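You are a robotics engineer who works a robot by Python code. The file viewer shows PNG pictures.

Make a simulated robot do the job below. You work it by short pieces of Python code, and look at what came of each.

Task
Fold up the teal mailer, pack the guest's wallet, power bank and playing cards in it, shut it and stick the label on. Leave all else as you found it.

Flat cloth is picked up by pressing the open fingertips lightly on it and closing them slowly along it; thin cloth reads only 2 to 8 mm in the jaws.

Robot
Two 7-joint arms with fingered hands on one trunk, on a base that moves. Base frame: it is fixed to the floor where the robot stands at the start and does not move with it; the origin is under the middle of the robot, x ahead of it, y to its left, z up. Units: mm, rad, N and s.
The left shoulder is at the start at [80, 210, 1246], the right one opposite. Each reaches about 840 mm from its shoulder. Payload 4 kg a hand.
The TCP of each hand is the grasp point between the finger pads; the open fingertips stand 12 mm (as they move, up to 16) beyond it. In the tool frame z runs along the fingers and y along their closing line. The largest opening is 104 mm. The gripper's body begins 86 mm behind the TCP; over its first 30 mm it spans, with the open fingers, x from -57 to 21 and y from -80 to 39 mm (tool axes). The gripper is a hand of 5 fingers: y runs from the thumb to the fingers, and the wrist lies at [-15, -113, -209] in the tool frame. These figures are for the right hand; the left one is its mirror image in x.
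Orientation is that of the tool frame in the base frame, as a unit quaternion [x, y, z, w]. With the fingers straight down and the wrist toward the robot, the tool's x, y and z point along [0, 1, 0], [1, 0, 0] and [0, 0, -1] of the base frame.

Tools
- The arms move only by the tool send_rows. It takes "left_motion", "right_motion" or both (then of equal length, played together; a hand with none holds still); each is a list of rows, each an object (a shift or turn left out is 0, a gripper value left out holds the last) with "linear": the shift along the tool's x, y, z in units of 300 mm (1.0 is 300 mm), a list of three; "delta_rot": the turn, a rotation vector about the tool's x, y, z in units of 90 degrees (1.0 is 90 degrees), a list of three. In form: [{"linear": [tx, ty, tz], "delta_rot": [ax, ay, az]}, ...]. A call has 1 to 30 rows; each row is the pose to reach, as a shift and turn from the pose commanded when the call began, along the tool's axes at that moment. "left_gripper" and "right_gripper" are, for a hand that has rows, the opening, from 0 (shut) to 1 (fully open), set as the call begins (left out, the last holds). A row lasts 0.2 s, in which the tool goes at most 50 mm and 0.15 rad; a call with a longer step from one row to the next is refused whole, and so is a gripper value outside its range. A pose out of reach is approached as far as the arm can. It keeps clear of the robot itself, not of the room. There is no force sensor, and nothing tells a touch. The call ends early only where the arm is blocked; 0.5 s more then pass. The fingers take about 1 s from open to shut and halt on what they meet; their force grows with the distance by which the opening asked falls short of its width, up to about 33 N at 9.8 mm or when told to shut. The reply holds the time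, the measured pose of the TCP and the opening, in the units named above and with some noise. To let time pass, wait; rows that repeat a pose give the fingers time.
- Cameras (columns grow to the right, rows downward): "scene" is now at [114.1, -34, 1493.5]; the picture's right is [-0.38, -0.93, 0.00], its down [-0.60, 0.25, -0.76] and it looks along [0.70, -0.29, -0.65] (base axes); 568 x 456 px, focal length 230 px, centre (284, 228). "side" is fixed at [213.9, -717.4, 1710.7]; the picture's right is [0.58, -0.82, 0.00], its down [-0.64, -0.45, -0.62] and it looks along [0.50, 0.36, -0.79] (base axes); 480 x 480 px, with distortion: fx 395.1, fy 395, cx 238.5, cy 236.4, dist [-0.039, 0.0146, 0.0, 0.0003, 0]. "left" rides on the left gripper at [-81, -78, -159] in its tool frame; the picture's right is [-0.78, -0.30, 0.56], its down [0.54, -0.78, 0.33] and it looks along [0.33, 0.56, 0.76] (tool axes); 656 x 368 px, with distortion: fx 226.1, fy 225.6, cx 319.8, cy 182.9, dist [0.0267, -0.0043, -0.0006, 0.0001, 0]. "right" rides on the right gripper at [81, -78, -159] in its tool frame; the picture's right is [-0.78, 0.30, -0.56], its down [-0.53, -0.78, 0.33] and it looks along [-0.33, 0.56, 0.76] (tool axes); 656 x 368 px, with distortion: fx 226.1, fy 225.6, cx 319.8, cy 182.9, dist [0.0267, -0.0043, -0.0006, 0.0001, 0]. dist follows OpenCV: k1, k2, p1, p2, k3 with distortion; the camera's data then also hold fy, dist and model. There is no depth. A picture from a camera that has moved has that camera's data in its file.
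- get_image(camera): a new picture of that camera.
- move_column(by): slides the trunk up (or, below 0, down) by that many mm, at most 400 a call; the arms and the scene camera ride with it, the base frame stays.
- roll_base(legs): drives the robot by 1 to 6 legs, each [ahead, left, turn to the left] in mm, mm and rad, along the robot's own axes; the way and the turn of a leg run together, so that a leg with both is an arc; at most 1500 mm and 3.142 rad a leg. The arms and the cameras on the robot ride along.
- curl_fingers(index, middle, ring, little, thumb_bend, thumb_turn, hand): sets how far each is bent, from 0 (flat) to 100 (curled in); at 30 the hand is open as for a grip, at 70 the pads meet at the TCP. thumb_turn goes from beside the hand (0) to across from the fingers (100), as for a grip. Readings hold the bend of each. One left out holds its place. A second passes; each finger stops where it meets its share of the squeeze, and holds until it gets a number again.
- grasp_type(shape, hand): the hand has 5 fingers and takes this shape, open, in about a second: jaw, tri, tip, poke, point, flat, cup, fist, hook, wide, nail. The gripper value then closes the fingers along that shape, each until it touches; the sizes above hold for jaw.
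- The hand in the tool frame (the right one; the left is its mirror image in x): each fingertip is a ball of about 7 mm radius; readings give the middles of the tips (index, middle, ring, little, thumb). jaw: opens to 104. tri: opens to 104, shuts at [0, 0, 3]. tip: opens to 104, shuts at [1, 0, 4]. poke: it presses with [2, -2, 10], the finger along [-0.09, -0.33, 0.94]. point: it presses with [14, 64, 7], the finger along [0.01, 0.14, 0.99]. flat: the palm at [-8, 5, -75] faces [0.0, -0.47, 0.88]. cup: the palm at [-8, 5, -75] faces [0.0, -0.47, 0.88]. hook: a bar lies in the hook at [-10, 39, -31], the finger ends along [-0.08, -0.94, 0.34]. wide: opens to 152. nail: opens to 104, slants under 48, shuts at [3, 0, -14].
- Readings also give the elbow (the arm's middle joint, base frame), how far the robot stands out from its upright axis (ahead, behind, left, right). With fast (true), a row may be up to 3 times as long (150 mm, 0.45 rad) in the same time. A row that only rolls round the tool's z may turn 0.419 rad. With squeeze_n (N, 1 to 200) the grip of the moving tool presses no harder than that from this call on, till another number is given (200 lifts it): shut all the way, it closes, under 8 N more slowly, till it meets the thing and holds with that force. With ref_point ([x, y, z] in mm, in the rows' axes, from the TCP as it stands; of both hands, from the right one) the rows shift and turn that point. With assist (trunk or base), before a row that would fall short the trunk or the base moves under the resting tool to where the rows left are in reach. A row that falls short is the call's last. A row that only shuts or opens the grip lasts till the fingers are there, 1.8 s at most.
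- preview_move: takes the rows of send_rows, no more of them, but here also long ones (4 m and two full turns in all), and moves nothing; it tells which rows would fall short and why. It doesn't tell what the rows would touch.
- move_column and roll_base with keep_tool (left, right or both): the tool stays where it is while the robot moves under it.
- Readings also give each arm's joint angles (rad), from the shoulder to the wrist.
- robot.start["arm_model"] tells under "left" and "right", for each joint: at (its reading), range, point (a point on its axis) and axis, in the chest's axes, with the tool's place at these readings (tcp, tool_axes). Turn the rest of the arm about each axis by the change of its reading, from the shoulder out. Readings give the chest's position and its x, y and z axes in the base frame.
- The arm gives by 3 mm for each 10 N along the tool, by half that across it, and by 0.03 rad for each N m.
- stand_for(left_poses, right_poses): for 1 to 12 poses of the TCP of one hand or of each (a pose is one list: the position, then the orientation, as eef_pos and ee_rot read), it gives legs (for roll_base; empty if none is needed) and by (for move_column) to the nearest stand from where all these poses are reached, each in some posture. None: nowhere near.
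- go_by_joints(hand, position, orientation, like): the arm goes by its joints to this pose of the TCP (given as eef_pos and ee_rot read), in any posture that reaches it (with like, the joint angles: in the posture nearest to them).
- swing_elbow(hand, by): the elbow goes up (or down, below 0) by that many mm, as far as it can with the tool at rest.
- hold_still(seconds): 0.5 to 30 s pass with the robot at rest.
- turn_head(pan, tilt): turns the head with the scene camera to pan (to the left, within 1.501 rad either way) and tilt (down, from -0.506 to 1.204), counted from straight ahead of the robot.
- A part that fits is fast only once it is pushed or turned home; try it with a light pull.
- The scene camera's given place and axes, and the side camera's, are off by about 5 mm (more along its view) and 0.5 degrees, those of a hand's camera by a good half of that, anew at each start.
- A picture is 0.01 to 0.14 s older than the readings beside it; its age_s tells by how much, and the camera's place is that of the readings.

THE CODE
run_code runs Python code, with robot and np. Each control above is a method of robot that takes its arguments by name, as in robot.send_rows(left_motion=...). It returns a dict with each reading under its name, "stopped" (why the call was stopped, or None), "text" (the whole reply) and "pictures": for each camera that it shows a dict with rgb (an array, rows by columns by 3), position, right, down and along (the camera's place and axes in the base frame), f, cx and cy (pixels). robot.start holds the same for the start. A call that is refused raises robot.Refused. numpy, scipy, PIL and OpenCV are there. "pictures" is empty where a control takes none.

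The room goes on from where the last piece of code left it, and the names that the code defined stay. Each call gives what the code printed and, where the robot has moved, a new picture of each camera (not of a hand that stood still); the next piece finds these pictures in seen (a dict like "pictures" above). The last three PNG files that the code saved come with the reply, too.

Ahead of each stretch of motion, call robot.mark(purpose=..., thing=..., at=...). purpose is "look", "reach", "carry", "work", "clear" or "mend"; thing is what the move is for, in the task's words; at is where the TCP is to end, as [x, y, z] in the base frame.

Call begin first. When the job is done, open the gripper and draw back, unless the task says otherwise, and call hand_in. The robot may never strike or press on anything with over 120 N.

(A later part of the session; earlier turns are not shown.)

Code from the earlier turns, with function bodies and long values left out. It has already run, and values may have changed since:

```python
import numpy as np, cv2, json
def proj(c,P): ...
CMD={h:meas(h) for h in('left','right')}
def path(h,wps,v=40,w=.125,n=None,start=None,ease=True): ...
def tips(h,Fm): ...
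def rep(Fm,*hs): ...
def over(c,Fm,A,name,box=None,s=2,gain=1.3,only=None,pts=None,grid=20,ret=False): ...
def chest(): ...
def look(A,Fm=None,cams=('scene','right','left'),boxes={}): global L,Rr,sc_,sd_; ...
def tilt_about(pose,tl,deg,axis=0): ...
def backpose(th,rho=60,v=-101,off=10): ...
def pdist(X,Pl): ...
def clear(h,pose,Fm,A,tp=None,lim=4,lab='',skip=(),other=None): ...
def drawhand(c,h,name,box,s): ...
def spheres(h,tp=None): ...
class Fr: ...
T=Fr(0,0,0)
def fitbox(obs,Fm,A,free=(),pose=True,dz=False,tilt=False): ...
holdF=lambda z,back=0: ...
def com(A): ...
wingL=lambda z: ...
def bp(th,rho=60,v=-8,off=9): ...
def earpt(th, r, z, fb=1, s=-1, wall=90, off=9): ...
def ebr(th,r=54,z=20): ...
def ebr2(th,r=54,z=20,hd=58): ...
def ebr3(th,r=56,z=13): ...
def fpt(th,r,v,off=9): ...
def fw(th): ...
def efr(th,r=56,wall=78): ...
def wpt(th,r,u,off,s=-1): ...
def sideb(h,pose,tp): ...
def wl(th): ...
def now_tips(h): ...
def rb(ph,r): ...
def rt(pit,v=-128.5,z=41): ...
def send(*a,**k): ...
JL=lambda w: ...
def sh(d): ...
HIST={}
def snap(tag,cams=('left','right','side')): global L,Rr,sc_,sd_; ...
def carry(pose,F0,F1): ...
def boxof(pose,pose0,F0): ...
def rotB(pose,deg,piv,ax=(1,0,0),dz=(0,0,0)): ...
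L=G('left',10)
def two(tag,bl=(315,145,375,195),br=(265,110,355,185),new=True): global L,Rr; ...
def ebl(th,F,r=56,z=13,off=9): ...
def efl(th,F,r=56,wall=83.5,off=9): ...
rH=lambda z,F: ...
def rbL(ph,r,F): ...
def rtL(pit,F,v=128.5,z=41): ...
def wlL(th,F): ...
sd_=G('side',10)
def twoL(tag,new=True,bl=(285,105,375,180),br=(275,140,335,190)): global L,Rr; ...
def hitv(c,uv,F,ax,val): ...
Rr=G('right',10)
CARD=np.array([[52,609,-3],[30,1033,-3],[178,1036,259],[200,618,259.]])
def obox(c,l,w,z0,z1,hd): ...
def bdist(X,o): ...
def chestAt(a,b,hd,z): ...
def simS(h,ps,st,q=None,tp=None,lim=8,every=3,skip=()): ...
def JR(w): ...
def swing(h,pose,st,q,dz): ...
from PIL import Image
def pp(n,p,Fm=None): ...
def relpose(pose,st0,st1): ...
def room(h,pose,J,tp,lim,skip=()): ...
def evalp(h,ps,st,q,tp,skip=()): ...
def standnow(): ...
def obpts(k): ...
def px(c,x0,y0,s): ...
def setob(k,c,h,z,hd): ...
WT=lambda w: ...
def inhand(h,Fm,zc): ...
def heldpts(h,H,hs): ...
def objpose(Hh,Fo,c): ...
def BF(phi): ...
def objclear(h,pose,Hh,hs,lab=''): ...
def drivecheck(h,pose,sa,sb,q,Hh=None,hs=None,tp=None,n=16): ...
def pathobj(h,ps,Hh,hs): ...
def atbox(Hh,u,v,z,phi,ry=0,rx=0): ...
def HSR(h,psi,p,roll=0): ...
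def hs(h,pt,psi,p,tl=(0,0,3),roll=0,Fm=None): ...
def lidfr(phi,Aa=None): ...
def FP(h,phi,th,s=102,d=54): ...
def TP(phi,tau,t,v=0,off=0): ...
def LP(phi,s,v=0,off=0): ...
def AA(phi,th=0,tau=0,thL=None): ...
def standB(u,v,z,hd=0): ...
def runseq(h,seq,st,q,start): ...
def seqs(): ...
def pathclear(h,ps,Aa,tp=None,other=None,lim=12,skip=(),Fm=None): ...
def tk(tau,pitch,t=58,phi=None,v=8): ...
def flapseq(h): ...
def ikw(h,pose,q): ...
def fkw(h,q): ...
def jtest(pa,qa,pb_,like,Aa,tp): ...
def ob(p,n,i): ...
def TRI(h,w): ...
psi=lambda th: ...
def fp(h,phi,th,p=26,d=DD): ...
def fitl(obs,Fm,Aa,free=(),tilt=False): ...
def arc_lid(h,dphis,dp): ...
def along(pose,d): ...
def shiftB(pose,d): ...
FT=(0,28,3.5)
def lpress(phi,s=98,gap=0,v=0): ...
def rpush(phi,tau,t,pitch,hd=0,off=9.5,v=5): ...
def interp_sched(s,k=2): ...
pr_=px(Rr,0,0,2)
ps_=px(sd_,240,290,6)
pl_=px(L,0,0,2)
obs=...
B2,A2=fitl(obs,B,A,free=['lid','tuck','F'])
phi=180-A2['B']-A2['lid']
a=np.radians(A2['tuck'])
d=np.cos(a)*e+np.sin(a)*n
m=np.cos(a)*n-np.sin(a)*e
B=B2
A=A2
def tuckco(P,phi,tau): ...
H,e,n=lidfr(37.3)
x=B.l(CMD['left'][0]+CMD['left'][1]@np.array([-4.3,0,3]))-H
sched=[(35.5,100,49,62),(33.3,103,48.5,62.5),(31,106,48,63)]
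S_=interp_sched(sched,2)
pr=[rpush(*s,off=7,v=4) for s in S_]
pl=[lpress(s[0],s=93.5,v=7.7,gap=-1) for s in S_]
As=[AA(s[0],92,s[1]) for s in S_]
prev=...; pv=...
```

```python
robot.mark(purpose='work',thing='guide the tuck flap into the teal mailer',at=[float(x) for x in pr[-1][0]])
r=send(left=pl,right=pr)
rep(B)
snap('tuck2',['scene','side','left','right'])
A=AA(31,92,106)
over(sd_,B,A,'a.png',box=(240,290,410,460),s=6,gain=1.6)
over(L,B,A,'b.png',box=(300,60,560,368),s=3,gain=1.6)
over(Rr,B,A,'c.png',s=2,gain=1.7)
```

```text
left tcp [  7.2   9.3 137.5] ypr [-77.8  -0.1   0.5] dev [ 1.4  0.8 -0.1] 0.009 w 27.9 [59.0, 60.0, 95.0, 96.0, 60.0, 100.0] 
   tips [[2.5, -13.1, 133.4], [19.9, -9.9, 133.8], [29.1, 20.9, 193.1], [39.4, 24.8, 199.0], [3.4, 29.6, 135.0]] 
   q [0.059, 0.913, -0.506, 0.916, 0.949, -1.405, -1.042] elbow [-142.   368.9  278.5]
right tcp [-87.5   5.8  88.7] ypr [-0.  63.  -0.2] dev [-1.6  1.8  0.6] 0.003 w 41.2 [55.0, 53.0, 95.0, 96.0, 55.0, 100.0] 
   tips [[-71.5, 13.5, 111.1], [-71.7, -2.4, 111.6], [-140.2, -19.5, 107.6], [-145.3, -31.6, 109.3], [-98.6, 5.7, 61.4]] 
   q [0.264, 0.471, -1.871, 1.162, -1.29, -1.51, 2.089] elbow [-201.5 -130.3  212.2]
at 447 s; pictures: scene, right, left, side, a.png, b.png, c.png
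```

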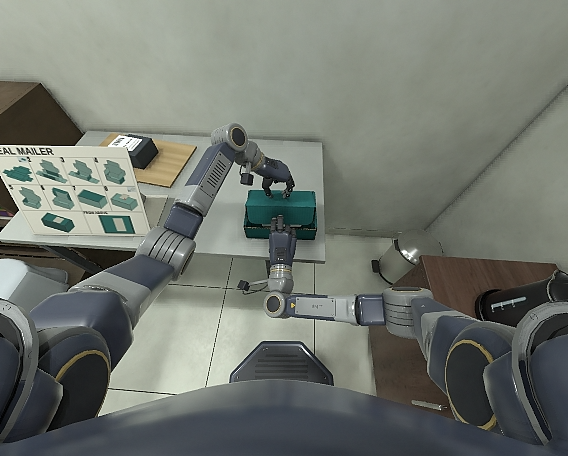

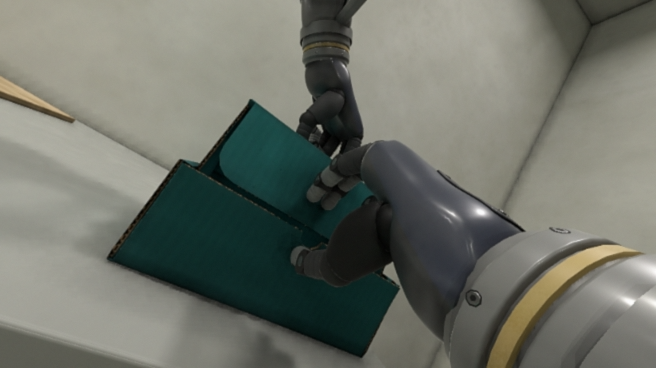

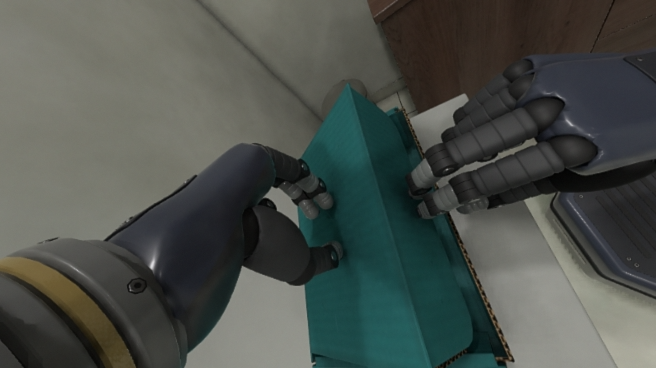

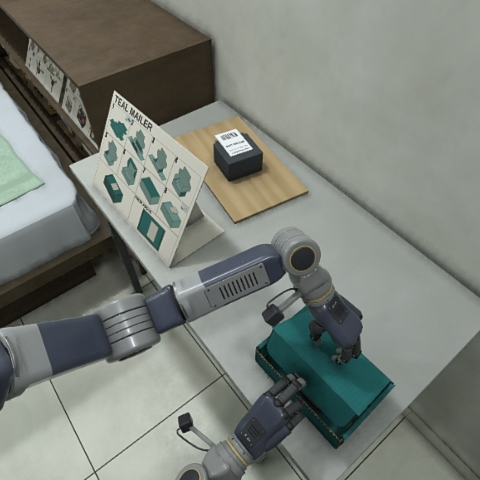

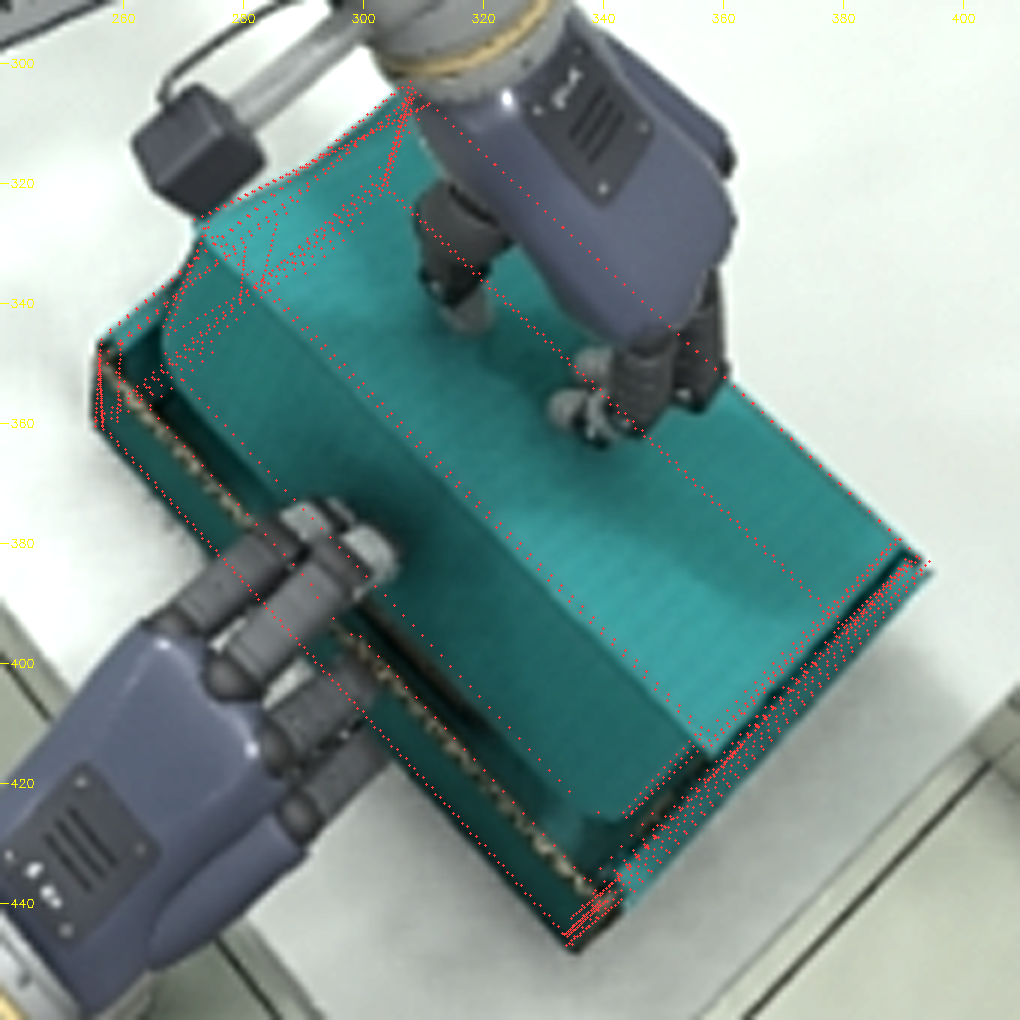

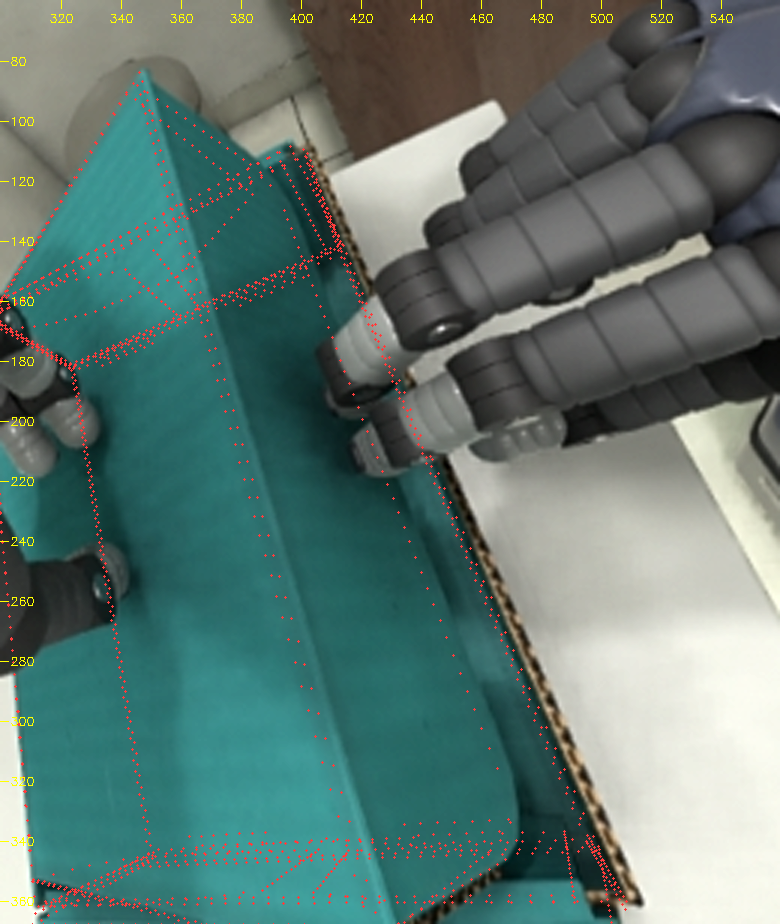

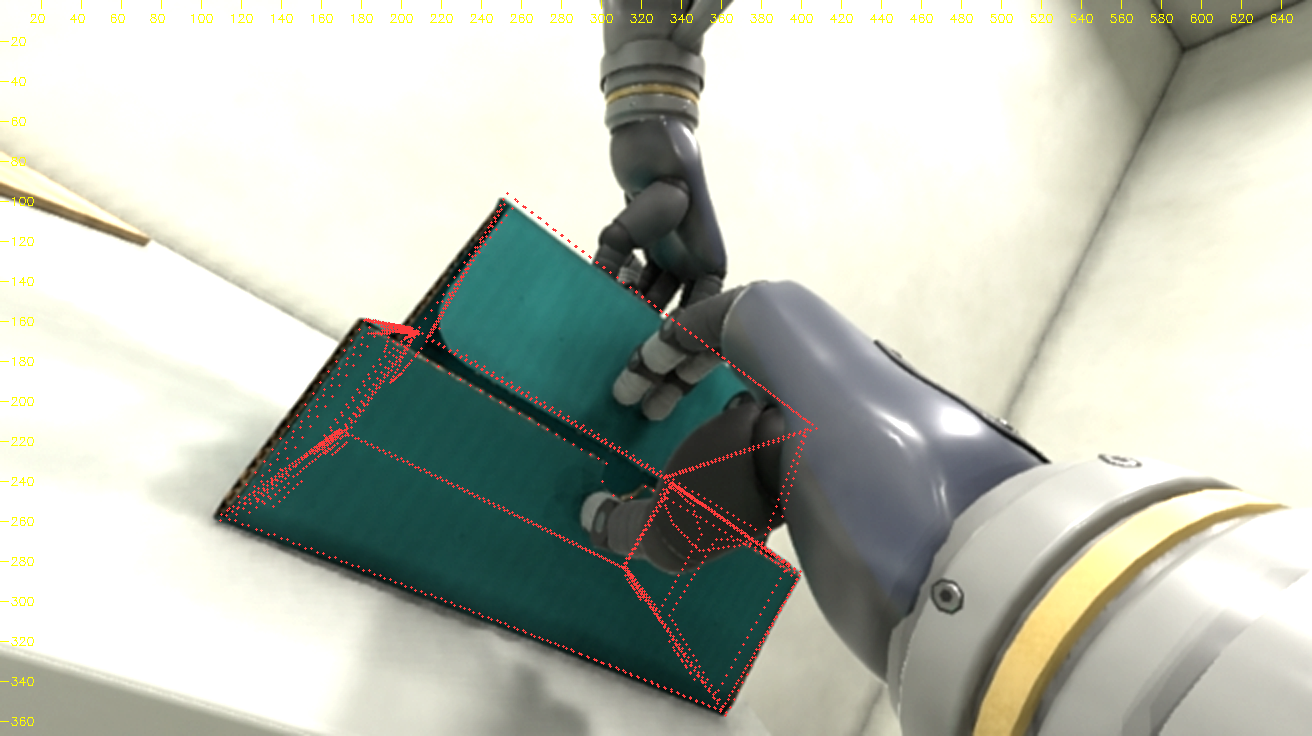

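```python
sched=[(28.5,106,47.5,63),(26,106,46.5,63.5),(23.5,105.5,45,64),(21.5,105,43,64)]
pr=[rpush(*s,off=7,v=4) for s in sched]
e_=pr[-1]
pr+=[shiftB(e_,[-6,0,0]) if False else (e_[0]+B.R@np.array([-7,0,0.]),e_[1])]
back=path('right',[(e_[0]+B.R@np.array([-30,0,8.]),e_[1]),B.pose([-140,-10,125],0,50)],start=pr[-1],v=18,ease=False)
pr+=back
phis=[s[0] for s in sched]+[20.5]+list(np.linspace(18,8,len(back)))
pl=[lpress(p,s=93.5,v=7.7,gap=-1) for p in phis]
As=[AA(p,92,105 if i<4 else 96) for i,p in enumerate(phis)]
print(len(pr),phis)
print(pathclear('right',pr,As,TRI('right',42),other=(pl,TRI('left',28)),lim=10))
print(pathclear('left',pl,As,TRI('left',28),lim=8))
for p,l in zip(pr,pl): print(B.l(p[0]).round(1),B.l(l[0]).round(1))
simS('right',pr,None,tp=TRI('right',42),skip=('table','box','wallet','cards','pb'))
simS('left',pl,None,tp=TRI('left',28),skip=('table','box','wallet','cards','pb'))
```

```text
10 [28.5, 26, 23.5, 21.5, 20.5, np.float64(18.0), np.float64(15.5), np.float64(13.0), np.float64(10.5), np.float64(8.0)]
{'thD:F': (9, 0), 'idxD:tuck': (-1, 0), 'midD:tuck': (-2, 0), 'idxD:F': (7, 4), 'midD:F': (7, 4)}
{'idxD:lid': (1, 0), 'thD:lid': (1, 0), 'midD:lid': (3, 9)}
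[-87.1   4.   82.1] [  3.5   8.6 134.3]
[-87.7   4.   76.5] [  1.3   8.6 130.9]
[-88.5   4.   71.4] [ -0.7   8.6 127.5]
[-89.1   4.   68.2] [ -2.3   8.6 124.6]
[-96.1   4.   68.2] [ -3.    8.6 123.2]
[-112.7    4.7   72.6] [ -4.7   8.6 119.5]
[-123.4    2.9   80. ] [ -6.2   8.6 115.8]
[-131.8   -0.1   91.3] [ -8.1   8.5 112.1]
[-137.8   -4.2  106.4] [-10.    8.3 108.2]
[-140.  -10.  125.] [-11.8   8.2 104.4]
0 e0 [0.25, 0.47, -1.86, 1.12, -1.29, -1.5, 2.12] el [-204. -129.  212.] wr [-175.  138.   76.] {}
3 e0 [0.19, 0.45, -1.83, 1.04, -1.3, -1.52, 2.18] el [-206. -120.  209.] wr [-177.  138.   58.] {}
6 e0 [0.33, 0.42, -1.97, 1.2, -1.32, -1.56, 2.08] el [-219. -136.  206.] wr [-212.  136.   78.] {}
9 e0 [0.59, 0.49, -2.13, 1.62, -1.1, -1.52, 1.78] el [-215. -175.  218.] wr [-223.  122.  173.] {}
0 e0 [0.06, 0.91, -0.51, 0.9, 0.95, -1.4, -1.05] el [-142.  371.  278.] wr [139. 284. 344.] {}
3 e0 [0.06, 0.88, -0.51, 0.92, 0.95, -1.39, -1.06] el [-148.  372.  272.] wr [133. 284. 334.] {}
6 e0 [0.07, 0.86, -0.51, 0.93, 0.94, -1.38, -1.06] el [-152.  372.  267.] wr [129. 284. 325.] {}
9 e0 [0.07, 0.83, -0.52, 0.94, 0.94, -1.36, -1.07] el [-159.  372.  261.] wr [124. 283. 314.] {}
at 447 s; pictures: none, as the robot has not moved
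```

```python
robot.mark(purpose='work',thing='shut the lid of the teal mailer',at=[float(x) for x in pl[-1][0]])
r=send(left=pl,right=pr)
rep(B)
snap('tuck3',['scene','side','left','right'])
A=AA(8,92,93)
over(sd_,B,A,'a.png',box=(240,290,410,460),s=6,gain=1.6)
over(L,B,A,'b.png',box=(260,60,560,368),s=3,gain=1.6)
over(Rr,B,A,'c.png',s=2,gain=1.7)
```

```text
left tcp [-11.9   9.2 105.3] ypr [-77.8  -0.2   0.5] dev [-0.1  1.   0.9] 0.010 w 29.8 [59.0, 60.0, 95.0, 96.0, 59.0, 100.0] 
   tips [[-16.6, -13.3, 101.1], [0.8, -10.1, 101.6], [10.0, 20.6, 160.9], [20.4, 24.5, 166.8], [-17.5, 31.3, 102.3]] 
   q [0.077, 0.819, -0.52, 0.969, 0.925, -1.368, -1.056] elbow [-161.1  373.1  259.5]
right tcp [-139.6  -12.3  127.2] ypr [ 0.1 49.8  0. ] dev [ 0.4 -2.3  2.2] 0.004 w 41.0 [53.0, 54.0, 95.0, 96.0, 55.0, 100.0] 
   tips [[-118.2, -3.6, 145.9], [-118.4, -21.3, 145.8], [-186.5, -37.8, 157.6], [-191.1, -49.9, 160.4], [-156.6, -12.3, 103.3]] 
   q [0.572, 0.518, -2.138, 1.635, -1.08, -1.543, 1.782] elbow [-208.6 -178.9  221.4]
at 450 s; pictures: scene, right, left, side, a.png, b.png, c.png
```

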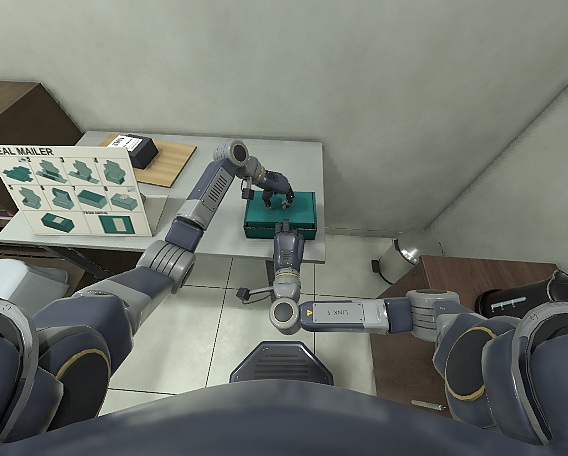

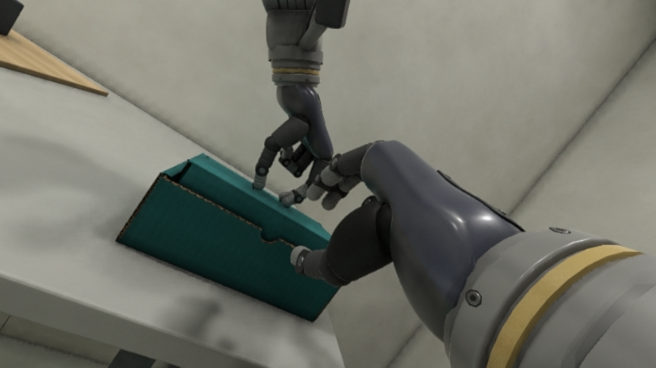

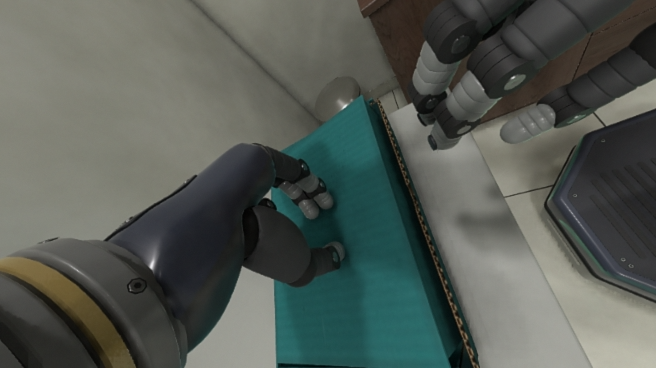

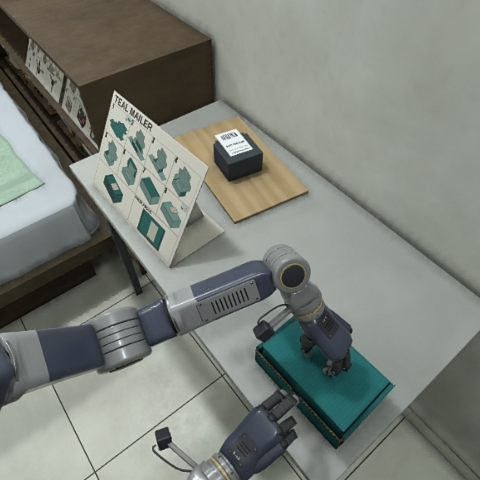

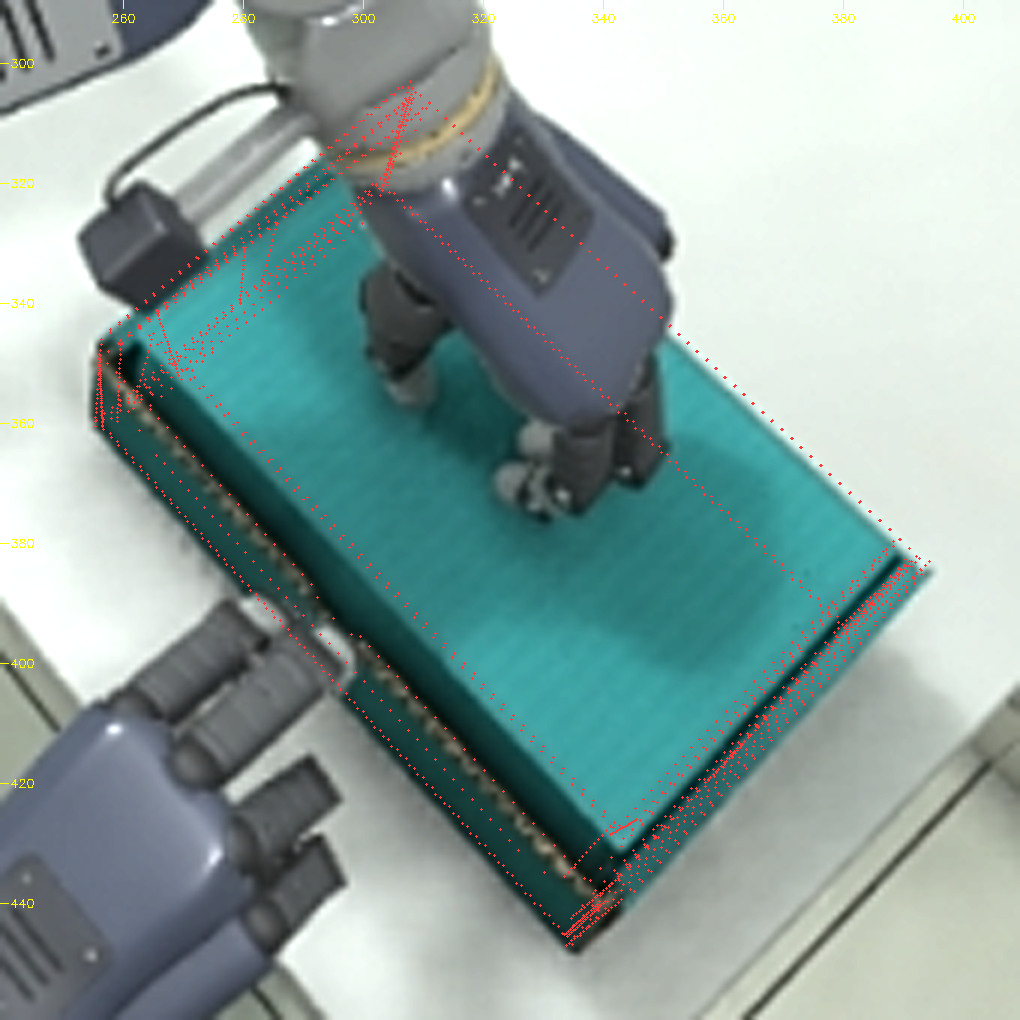

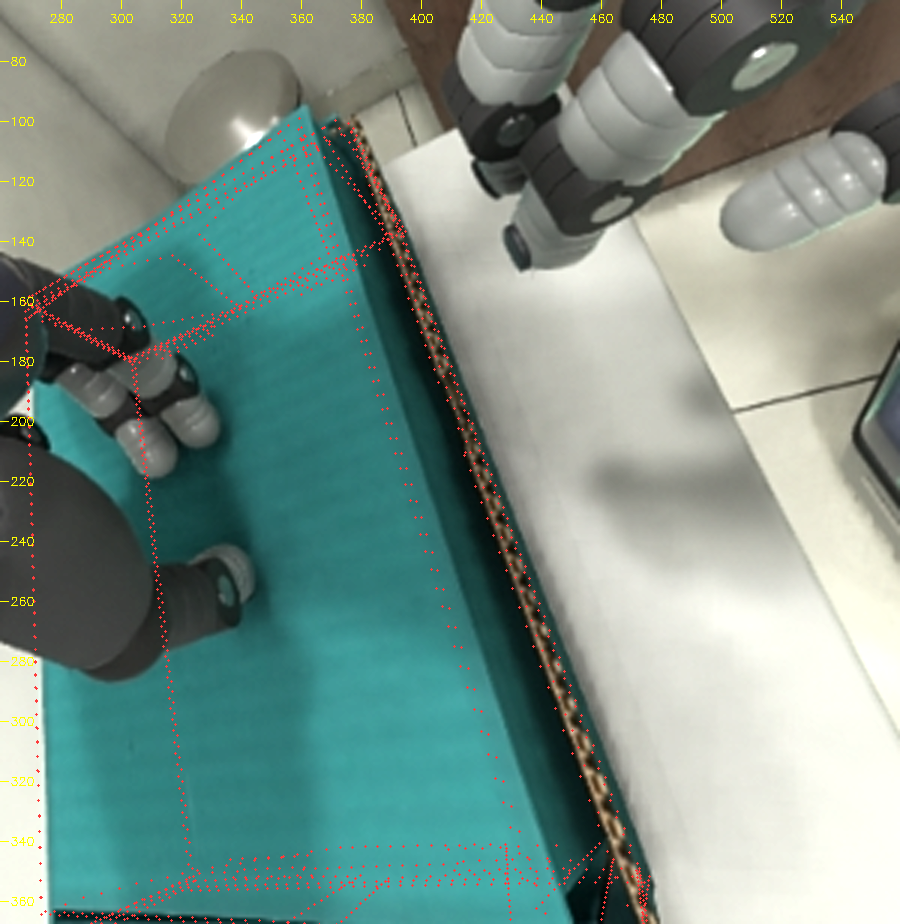

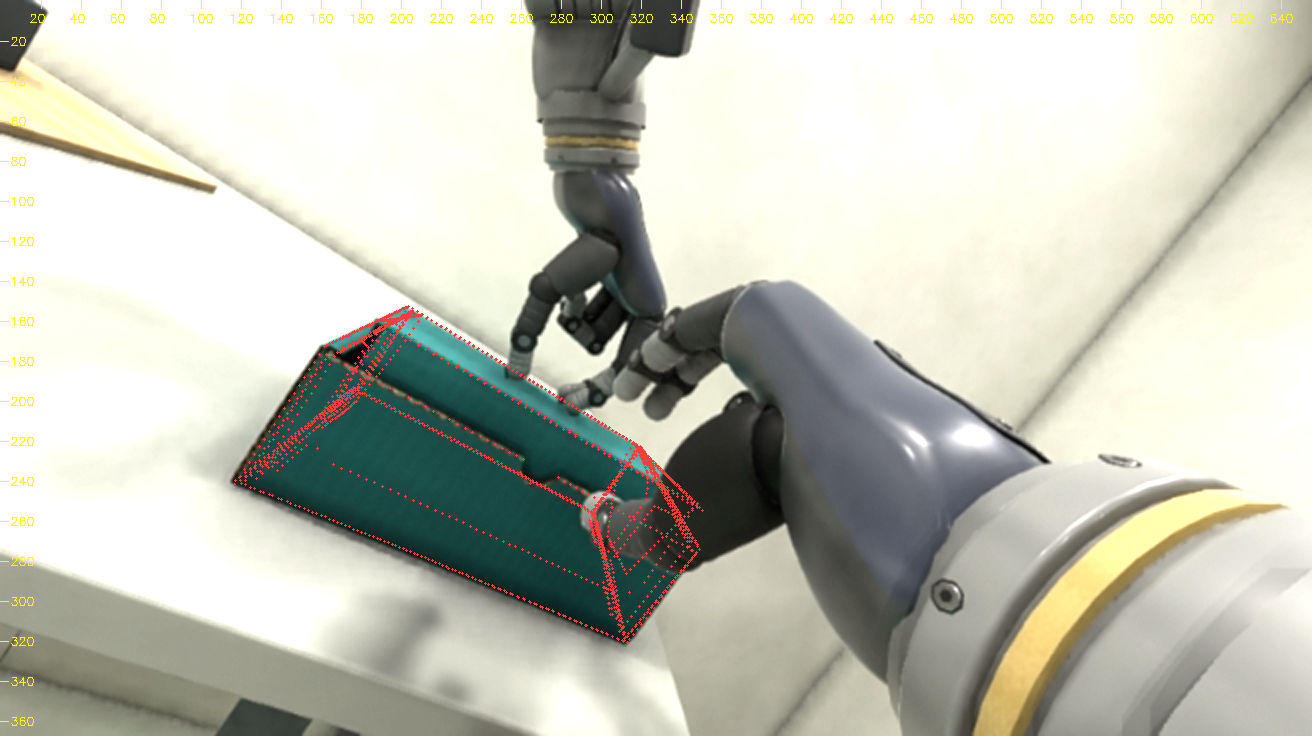

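```python
pl=[lpress(p,s=94.5,v=7.7,gap=g) for p,g in((5.5,-1.5),(3,-2.3),(1,-3),(-0.3,-3.8),(-0.8,-4.2))]
for l in pl: print(B.l(l[0]).round(1))
robot.mark(purpose='work',thing='press the lid of the teal mailer shut',at=[float(x) for x in pl[-1][0]])
r=send(left=pl)
rep(B,'left')
snap('shut',['scene','side','left','right'])
A=AA(0,90,88)
over(sd_,B,None,'a.png',box=(240,290,410,460),s=6,gain=1.6)
over(L,B,None,'b.png',box=(220,60,520,368),s=3,gain=1.6)
over(Rr,B,None,'c.png',box=(100,120,370,330),s=4,gain=1.9)
```

```text
[-14.4   8.  100. ]
[-15.9   7.9  95.2]
[-16.8   7.8  91.3]
[-17.3   7.7  88.4]
[-17.3   7.7  87.2]
left tcp [-17.2   7.9  88. ] ypr [-77.8   0.    0.3] dev [0.2 0.2 0.8] 0.005 w 24.4 [61.0, 62.0, 97.0, 98.0, 61.0, 100.0] 
   tips [[-21.3, -12.4, 84.1], [-4.3, -8.5, 84.7], [4.9, 20.6, 147.4], [15.8, 23.4, 152.1], [-21.5, 25.3, 84.9]] 
   q [0.079, 0.784, -0.52, 0.962, 0.92, -1.337, -1.082] elbow [-167.1  370.1  252.2]
at 452 s; pictures: scene, left, side, a.png, b.png, c.png
```

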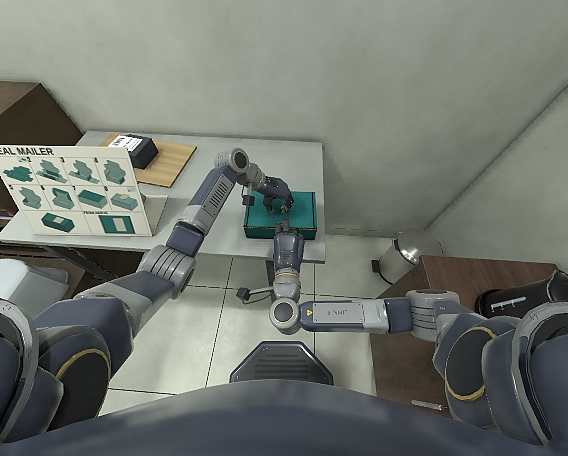

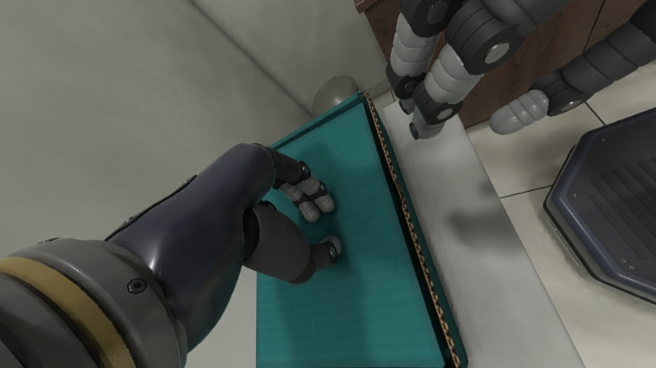

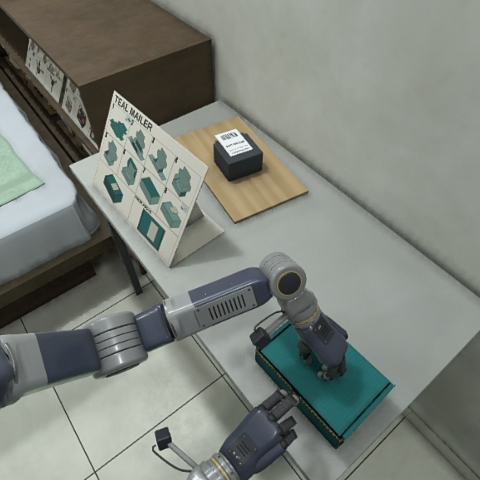

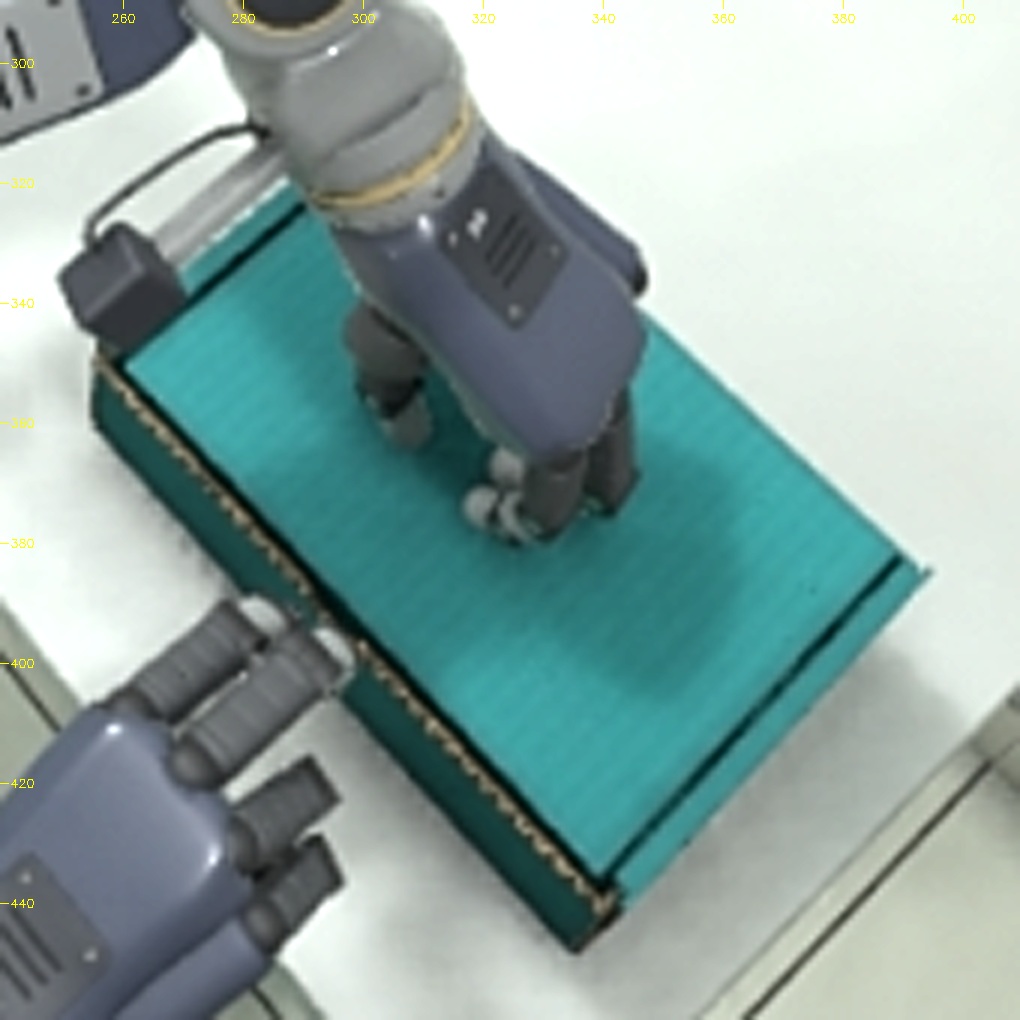

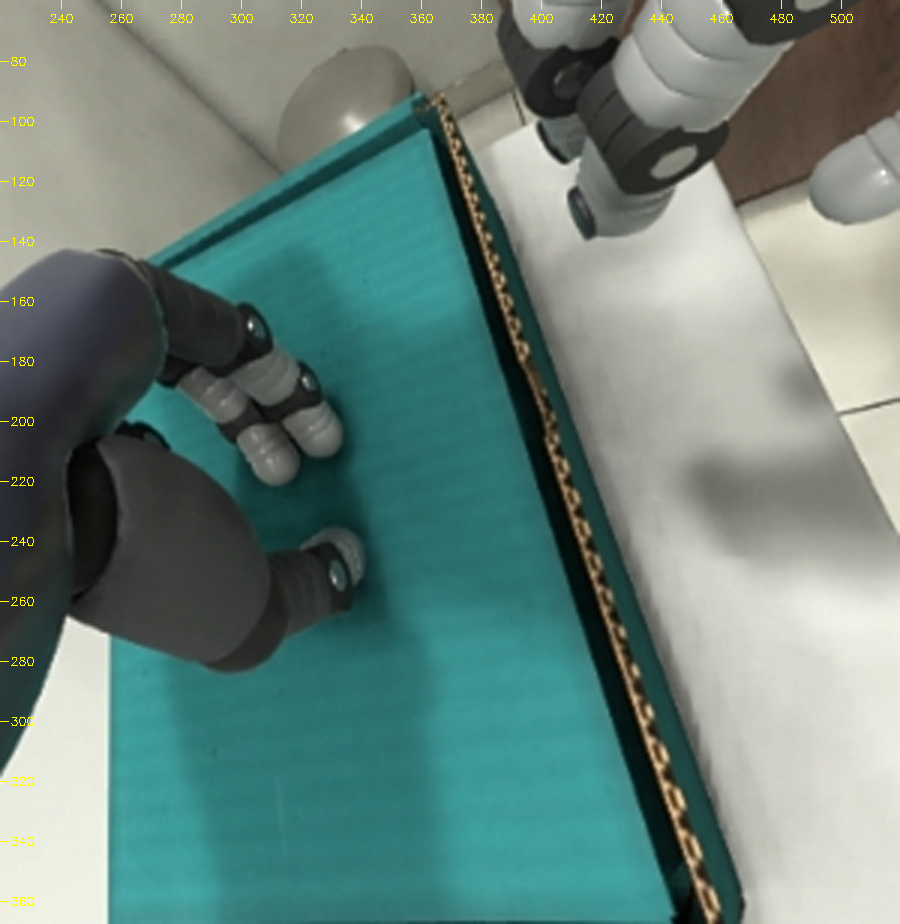

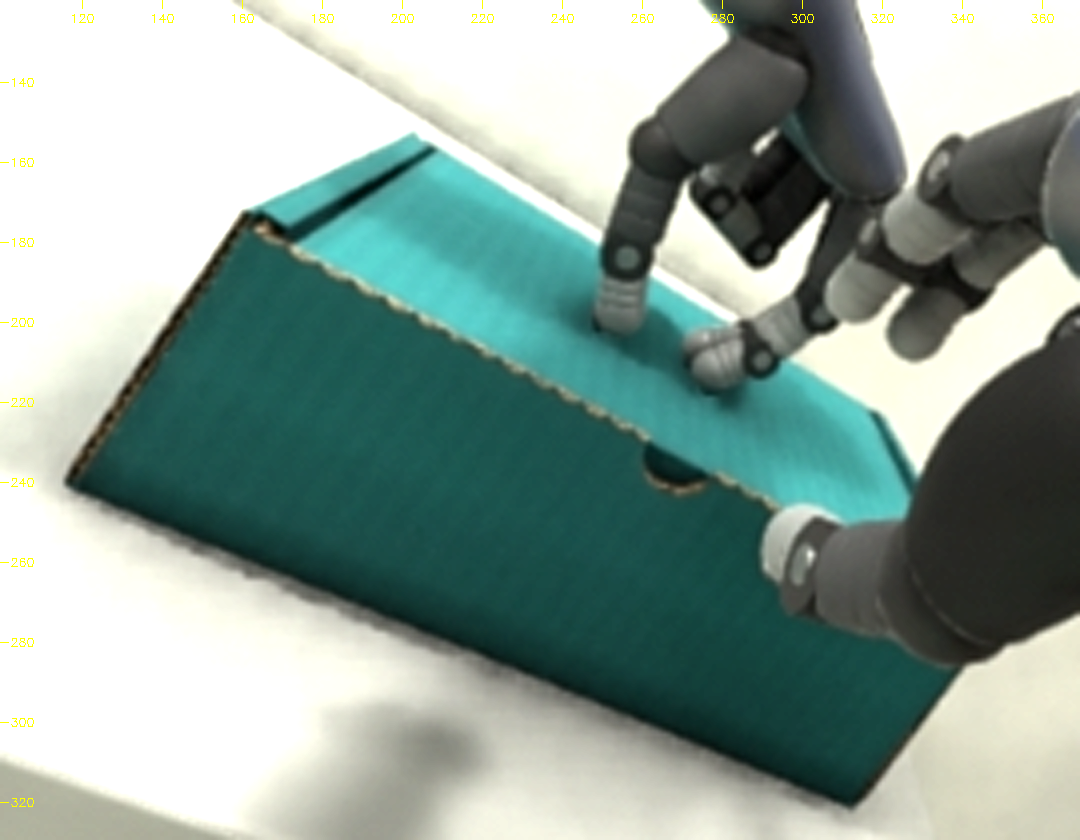

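```python
print(list(HIST.keys()))
lab=T.w([435.6,830.5,85]);crd=T.w([120,720,80])
for nm,P in(('label',lab),('card',crd)):
    o=[]
    for k,d in HIST.items():
        for cn,c in d.items():
            try:
                v=P-c['position'];z=v@c['along']
                if z<.55*np.linalg.norm(v): continue
                p=proj(c,P[None])[0];H_,W_=c['rgb'].shape[:2]
                if 10<p[0]<W_-10 and 10<p[1]<H_-10: o.append((round(np.linalg.norm(v)/c['f'],2),k,cn,p.round().tolist(),T.l(c['position']).round().tolist()))
            except Exception as e: pass
    o.sort(key=lambda x:x[0]);print(nm)
    for x in o[:14]: print('  ',x)
```

```text
['lowpinch', 'view1', 'shear', 'hover2', 'press', 'hover3', 'press2', 'eased', 'resq', 'lifted', 'test', 'turned', 'turned2', 'Lpinch', 'goods', 'Lhover', 'Lpress', 'Leased', 'Lresq', 'Ltest', 'resume', 'risen', 'tray', 'hoverG', 'atG', 'gripG', 'liftG', 'trav2', 'Sc', 'walLow', 'walDown', 'hoverC', 'gripC', 'SL', 'pbLow', 'pbDown', 'cLow', 'cDown', 'aboveTuck', 'tuckPinch', 'tuck100', 'preFlap', 'flapPinch', 'flap60', 'flap98', 'lid60', 'lid43', 'Ltop', 'tuck0', 'tuck1', 'tuck2', 'tuck3', 'shut']
label
   (np.float64(0.71), 'hoverG', 'right', [19.0, 207.0], [414.0, 774.0, 234.0])
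   (np.float64(1.14), 'atG', 'left', [212.0, 138.0], [333.0, 1048.0, 176.0])
   (np.float64(1.14), 'gripG', 'left', [213.0, 137.0], [335.0, 1048.0, 176.0])
   (np.float64(1.27), 'liftG', 'left', [237.0, 135.0], [339.0, 1072.0, 207.0])
   (np.float64(1.35), 'gripC', 'right', [437.0, 111.0], [247.0, 611.0, 183.0])
   (np.float64(1.42), 'hoverG', 'left', [285.0, 166.0], [343.0, 1093.0, 245.0])
   (np.float64(1.46), 'hoverC', 'right', [408.0, 120.0], [247.0, 597.0, 220.0])
   (np.float64(1.83), 'trav2', 'left', [425.0, 218.0], [337.0, 887.0, 483.0])
   (np.float64(1.88), 'tray', 'right', [82.0, 223.0], [386.0, 728.0, 494.0])
   (np.float64(1.99), 'tray', 'left', [358.0, 211.0], [348.0, 1028.0, 479.0])
   (np.float64(2.15), 'Sc', 'left', [340.0, 191.0], [155.0, 828.0, 483.0])
   (np.float64(2.15), 'walLow', 'left', [340.0, 192.0], [157.0, 827.0, 484.0])
   (np.float64(2.15), 'hoverC', 'left', [340.0, 191.0], [156.0, 830.0, 482.0])
   (np.float64(2.69), 'cLow', 'left', [173.0, 45.0], [54.0, 427.0, 334.0])
card
   (np.float64(1.85), 'Sc', 'left', [571.0, 229.0], [155.0, 828.0, 483.0])
   (np.float64(1.85), 'walLow', 'left', [573.0, 230.0], [157.0, 827.0, 484.0])
   (np.float64(1.85), 'hoverC', 'left', [573.0, 228.0], [156.0, 830.0, 482.0])
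   (np.float64(2.26), 'flap60', 'left', [107.0, 54.0], [45.0, 279.0, 325.0])
   (np.float64(2.4), 'lid60', 'left', [152.0, 26.0], [-6.0, 232.0, 284.0])
   (np.float64(2.41), 'flap98', 'left', [120.0, 43.0], [37.0, 239.0, 324.0])
   (np.float64(2.45), 'tray', 'left', [453.0, 64.0], [348.0, 1028.0, 479.0])
   (np.float64(2.72), 'lowpinch', 'side', [165.0, 209.0], [-169.0, 45.0, 867.0])
   (np.float64(2.72), 'view1', 'side', [165.0, 209.0], [-169.0, 45.0, 867.0])
   (np.float64(2.72), 'hover2', 'side', [165.0, 209.0], [-169.0, 45.0, 867.0])
   (np.float64(2.72), 'hover3', 'side', [165.0, 209.0], [-169.0, 45.0, 867.0])
   (np.float64(2.72), 'turned', 'side', [165.0, 209.0], [-169.0, 45.0, 867.0])
   (np.float64(2.72), 'turned2', 'side', [165.0, 209.0], [-169.0, 45.0, 867.0])
   (np.float64(2.72), 'Lpinch', 'side', [165.0, 209.0], [-169.0, 45.0, 867.0])
at 452 s; pictures: none, as the robot has not moved
```

```python
def crop(c,box,s,g=1.2): return over(c,B,None,None,box=box,s=s,gain=g,ret=True)
a=crop(HIST['atG']['left'],(150,80,290,200),5);b=crop(HIST['hoverG']['left'],(220,110,360,230),5)
c=crop(HIST['gripC']['right'],(370,50,510,170),5);d=crop(HIST['tray']['left'],(290,150,430,270),5)
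Image.fromarray(np.vstack([np.hstack([a,b]),np.hstack([c,d])])).save('a.png')
print(CARD)
def rect(c,Q,W=900,H=700):
    g=np.stack(np.meshgrid(np.linspace(0,1,W),np.linspace(0,1,H)),-1).reshape(-1,2)
    P=Q[0]+g[:,:1]*(Q[1]-Q[0])+g[:,1:]*(Q[3]-Q[0]);p=proj(c,T.w(P)).reshape(H,W,2).astype(np.float32)
    return cv2.remap(c['rgb'],p[...,0],p[...,1],cv2.INTER_CUBIC)
for k in HIST: 
    if 'scene' in HIST[k]: print(k,T.l(HIST[k]['scene']['position']).round())
Image.fromarray(crop(HIST['Sc']['left'],(440,100,656,368),4)).save('b.png')
Image.fromarray(crop(sd_,(65,85,215,275),6)).save('c.png')
```

```text
[[  52.  609.   -3.]
 [  30. 1033.   -3.]
 [ 178. 1036.  259.]
 [ 200.  618.  259.]]
turned [-291.  128.  608.]
turned2 [-290.  128.  608.]
goods [-293.  128.  608.]
resume [-331.  121.  703.]
risen [-289.  128.  822.]
tray [ 77. 619. 825.]
hoverG [ 74. 615. 825.]
Sc [-53. 514. 825.]
SL [-332.  123.  706.]
preFlap [-331.  121.  704.]
flap98 [-332.  121.  704.]
tuck0 [-330.  122.  703.]
tuck1 [-331.  122.  703.]
tuck2 [-331.  122.  703.]
tuck3 [-331.  122.  703.]
shut [-332.  122.  703.]
at 452 s; pictures: a.png, b.png, c.png
```

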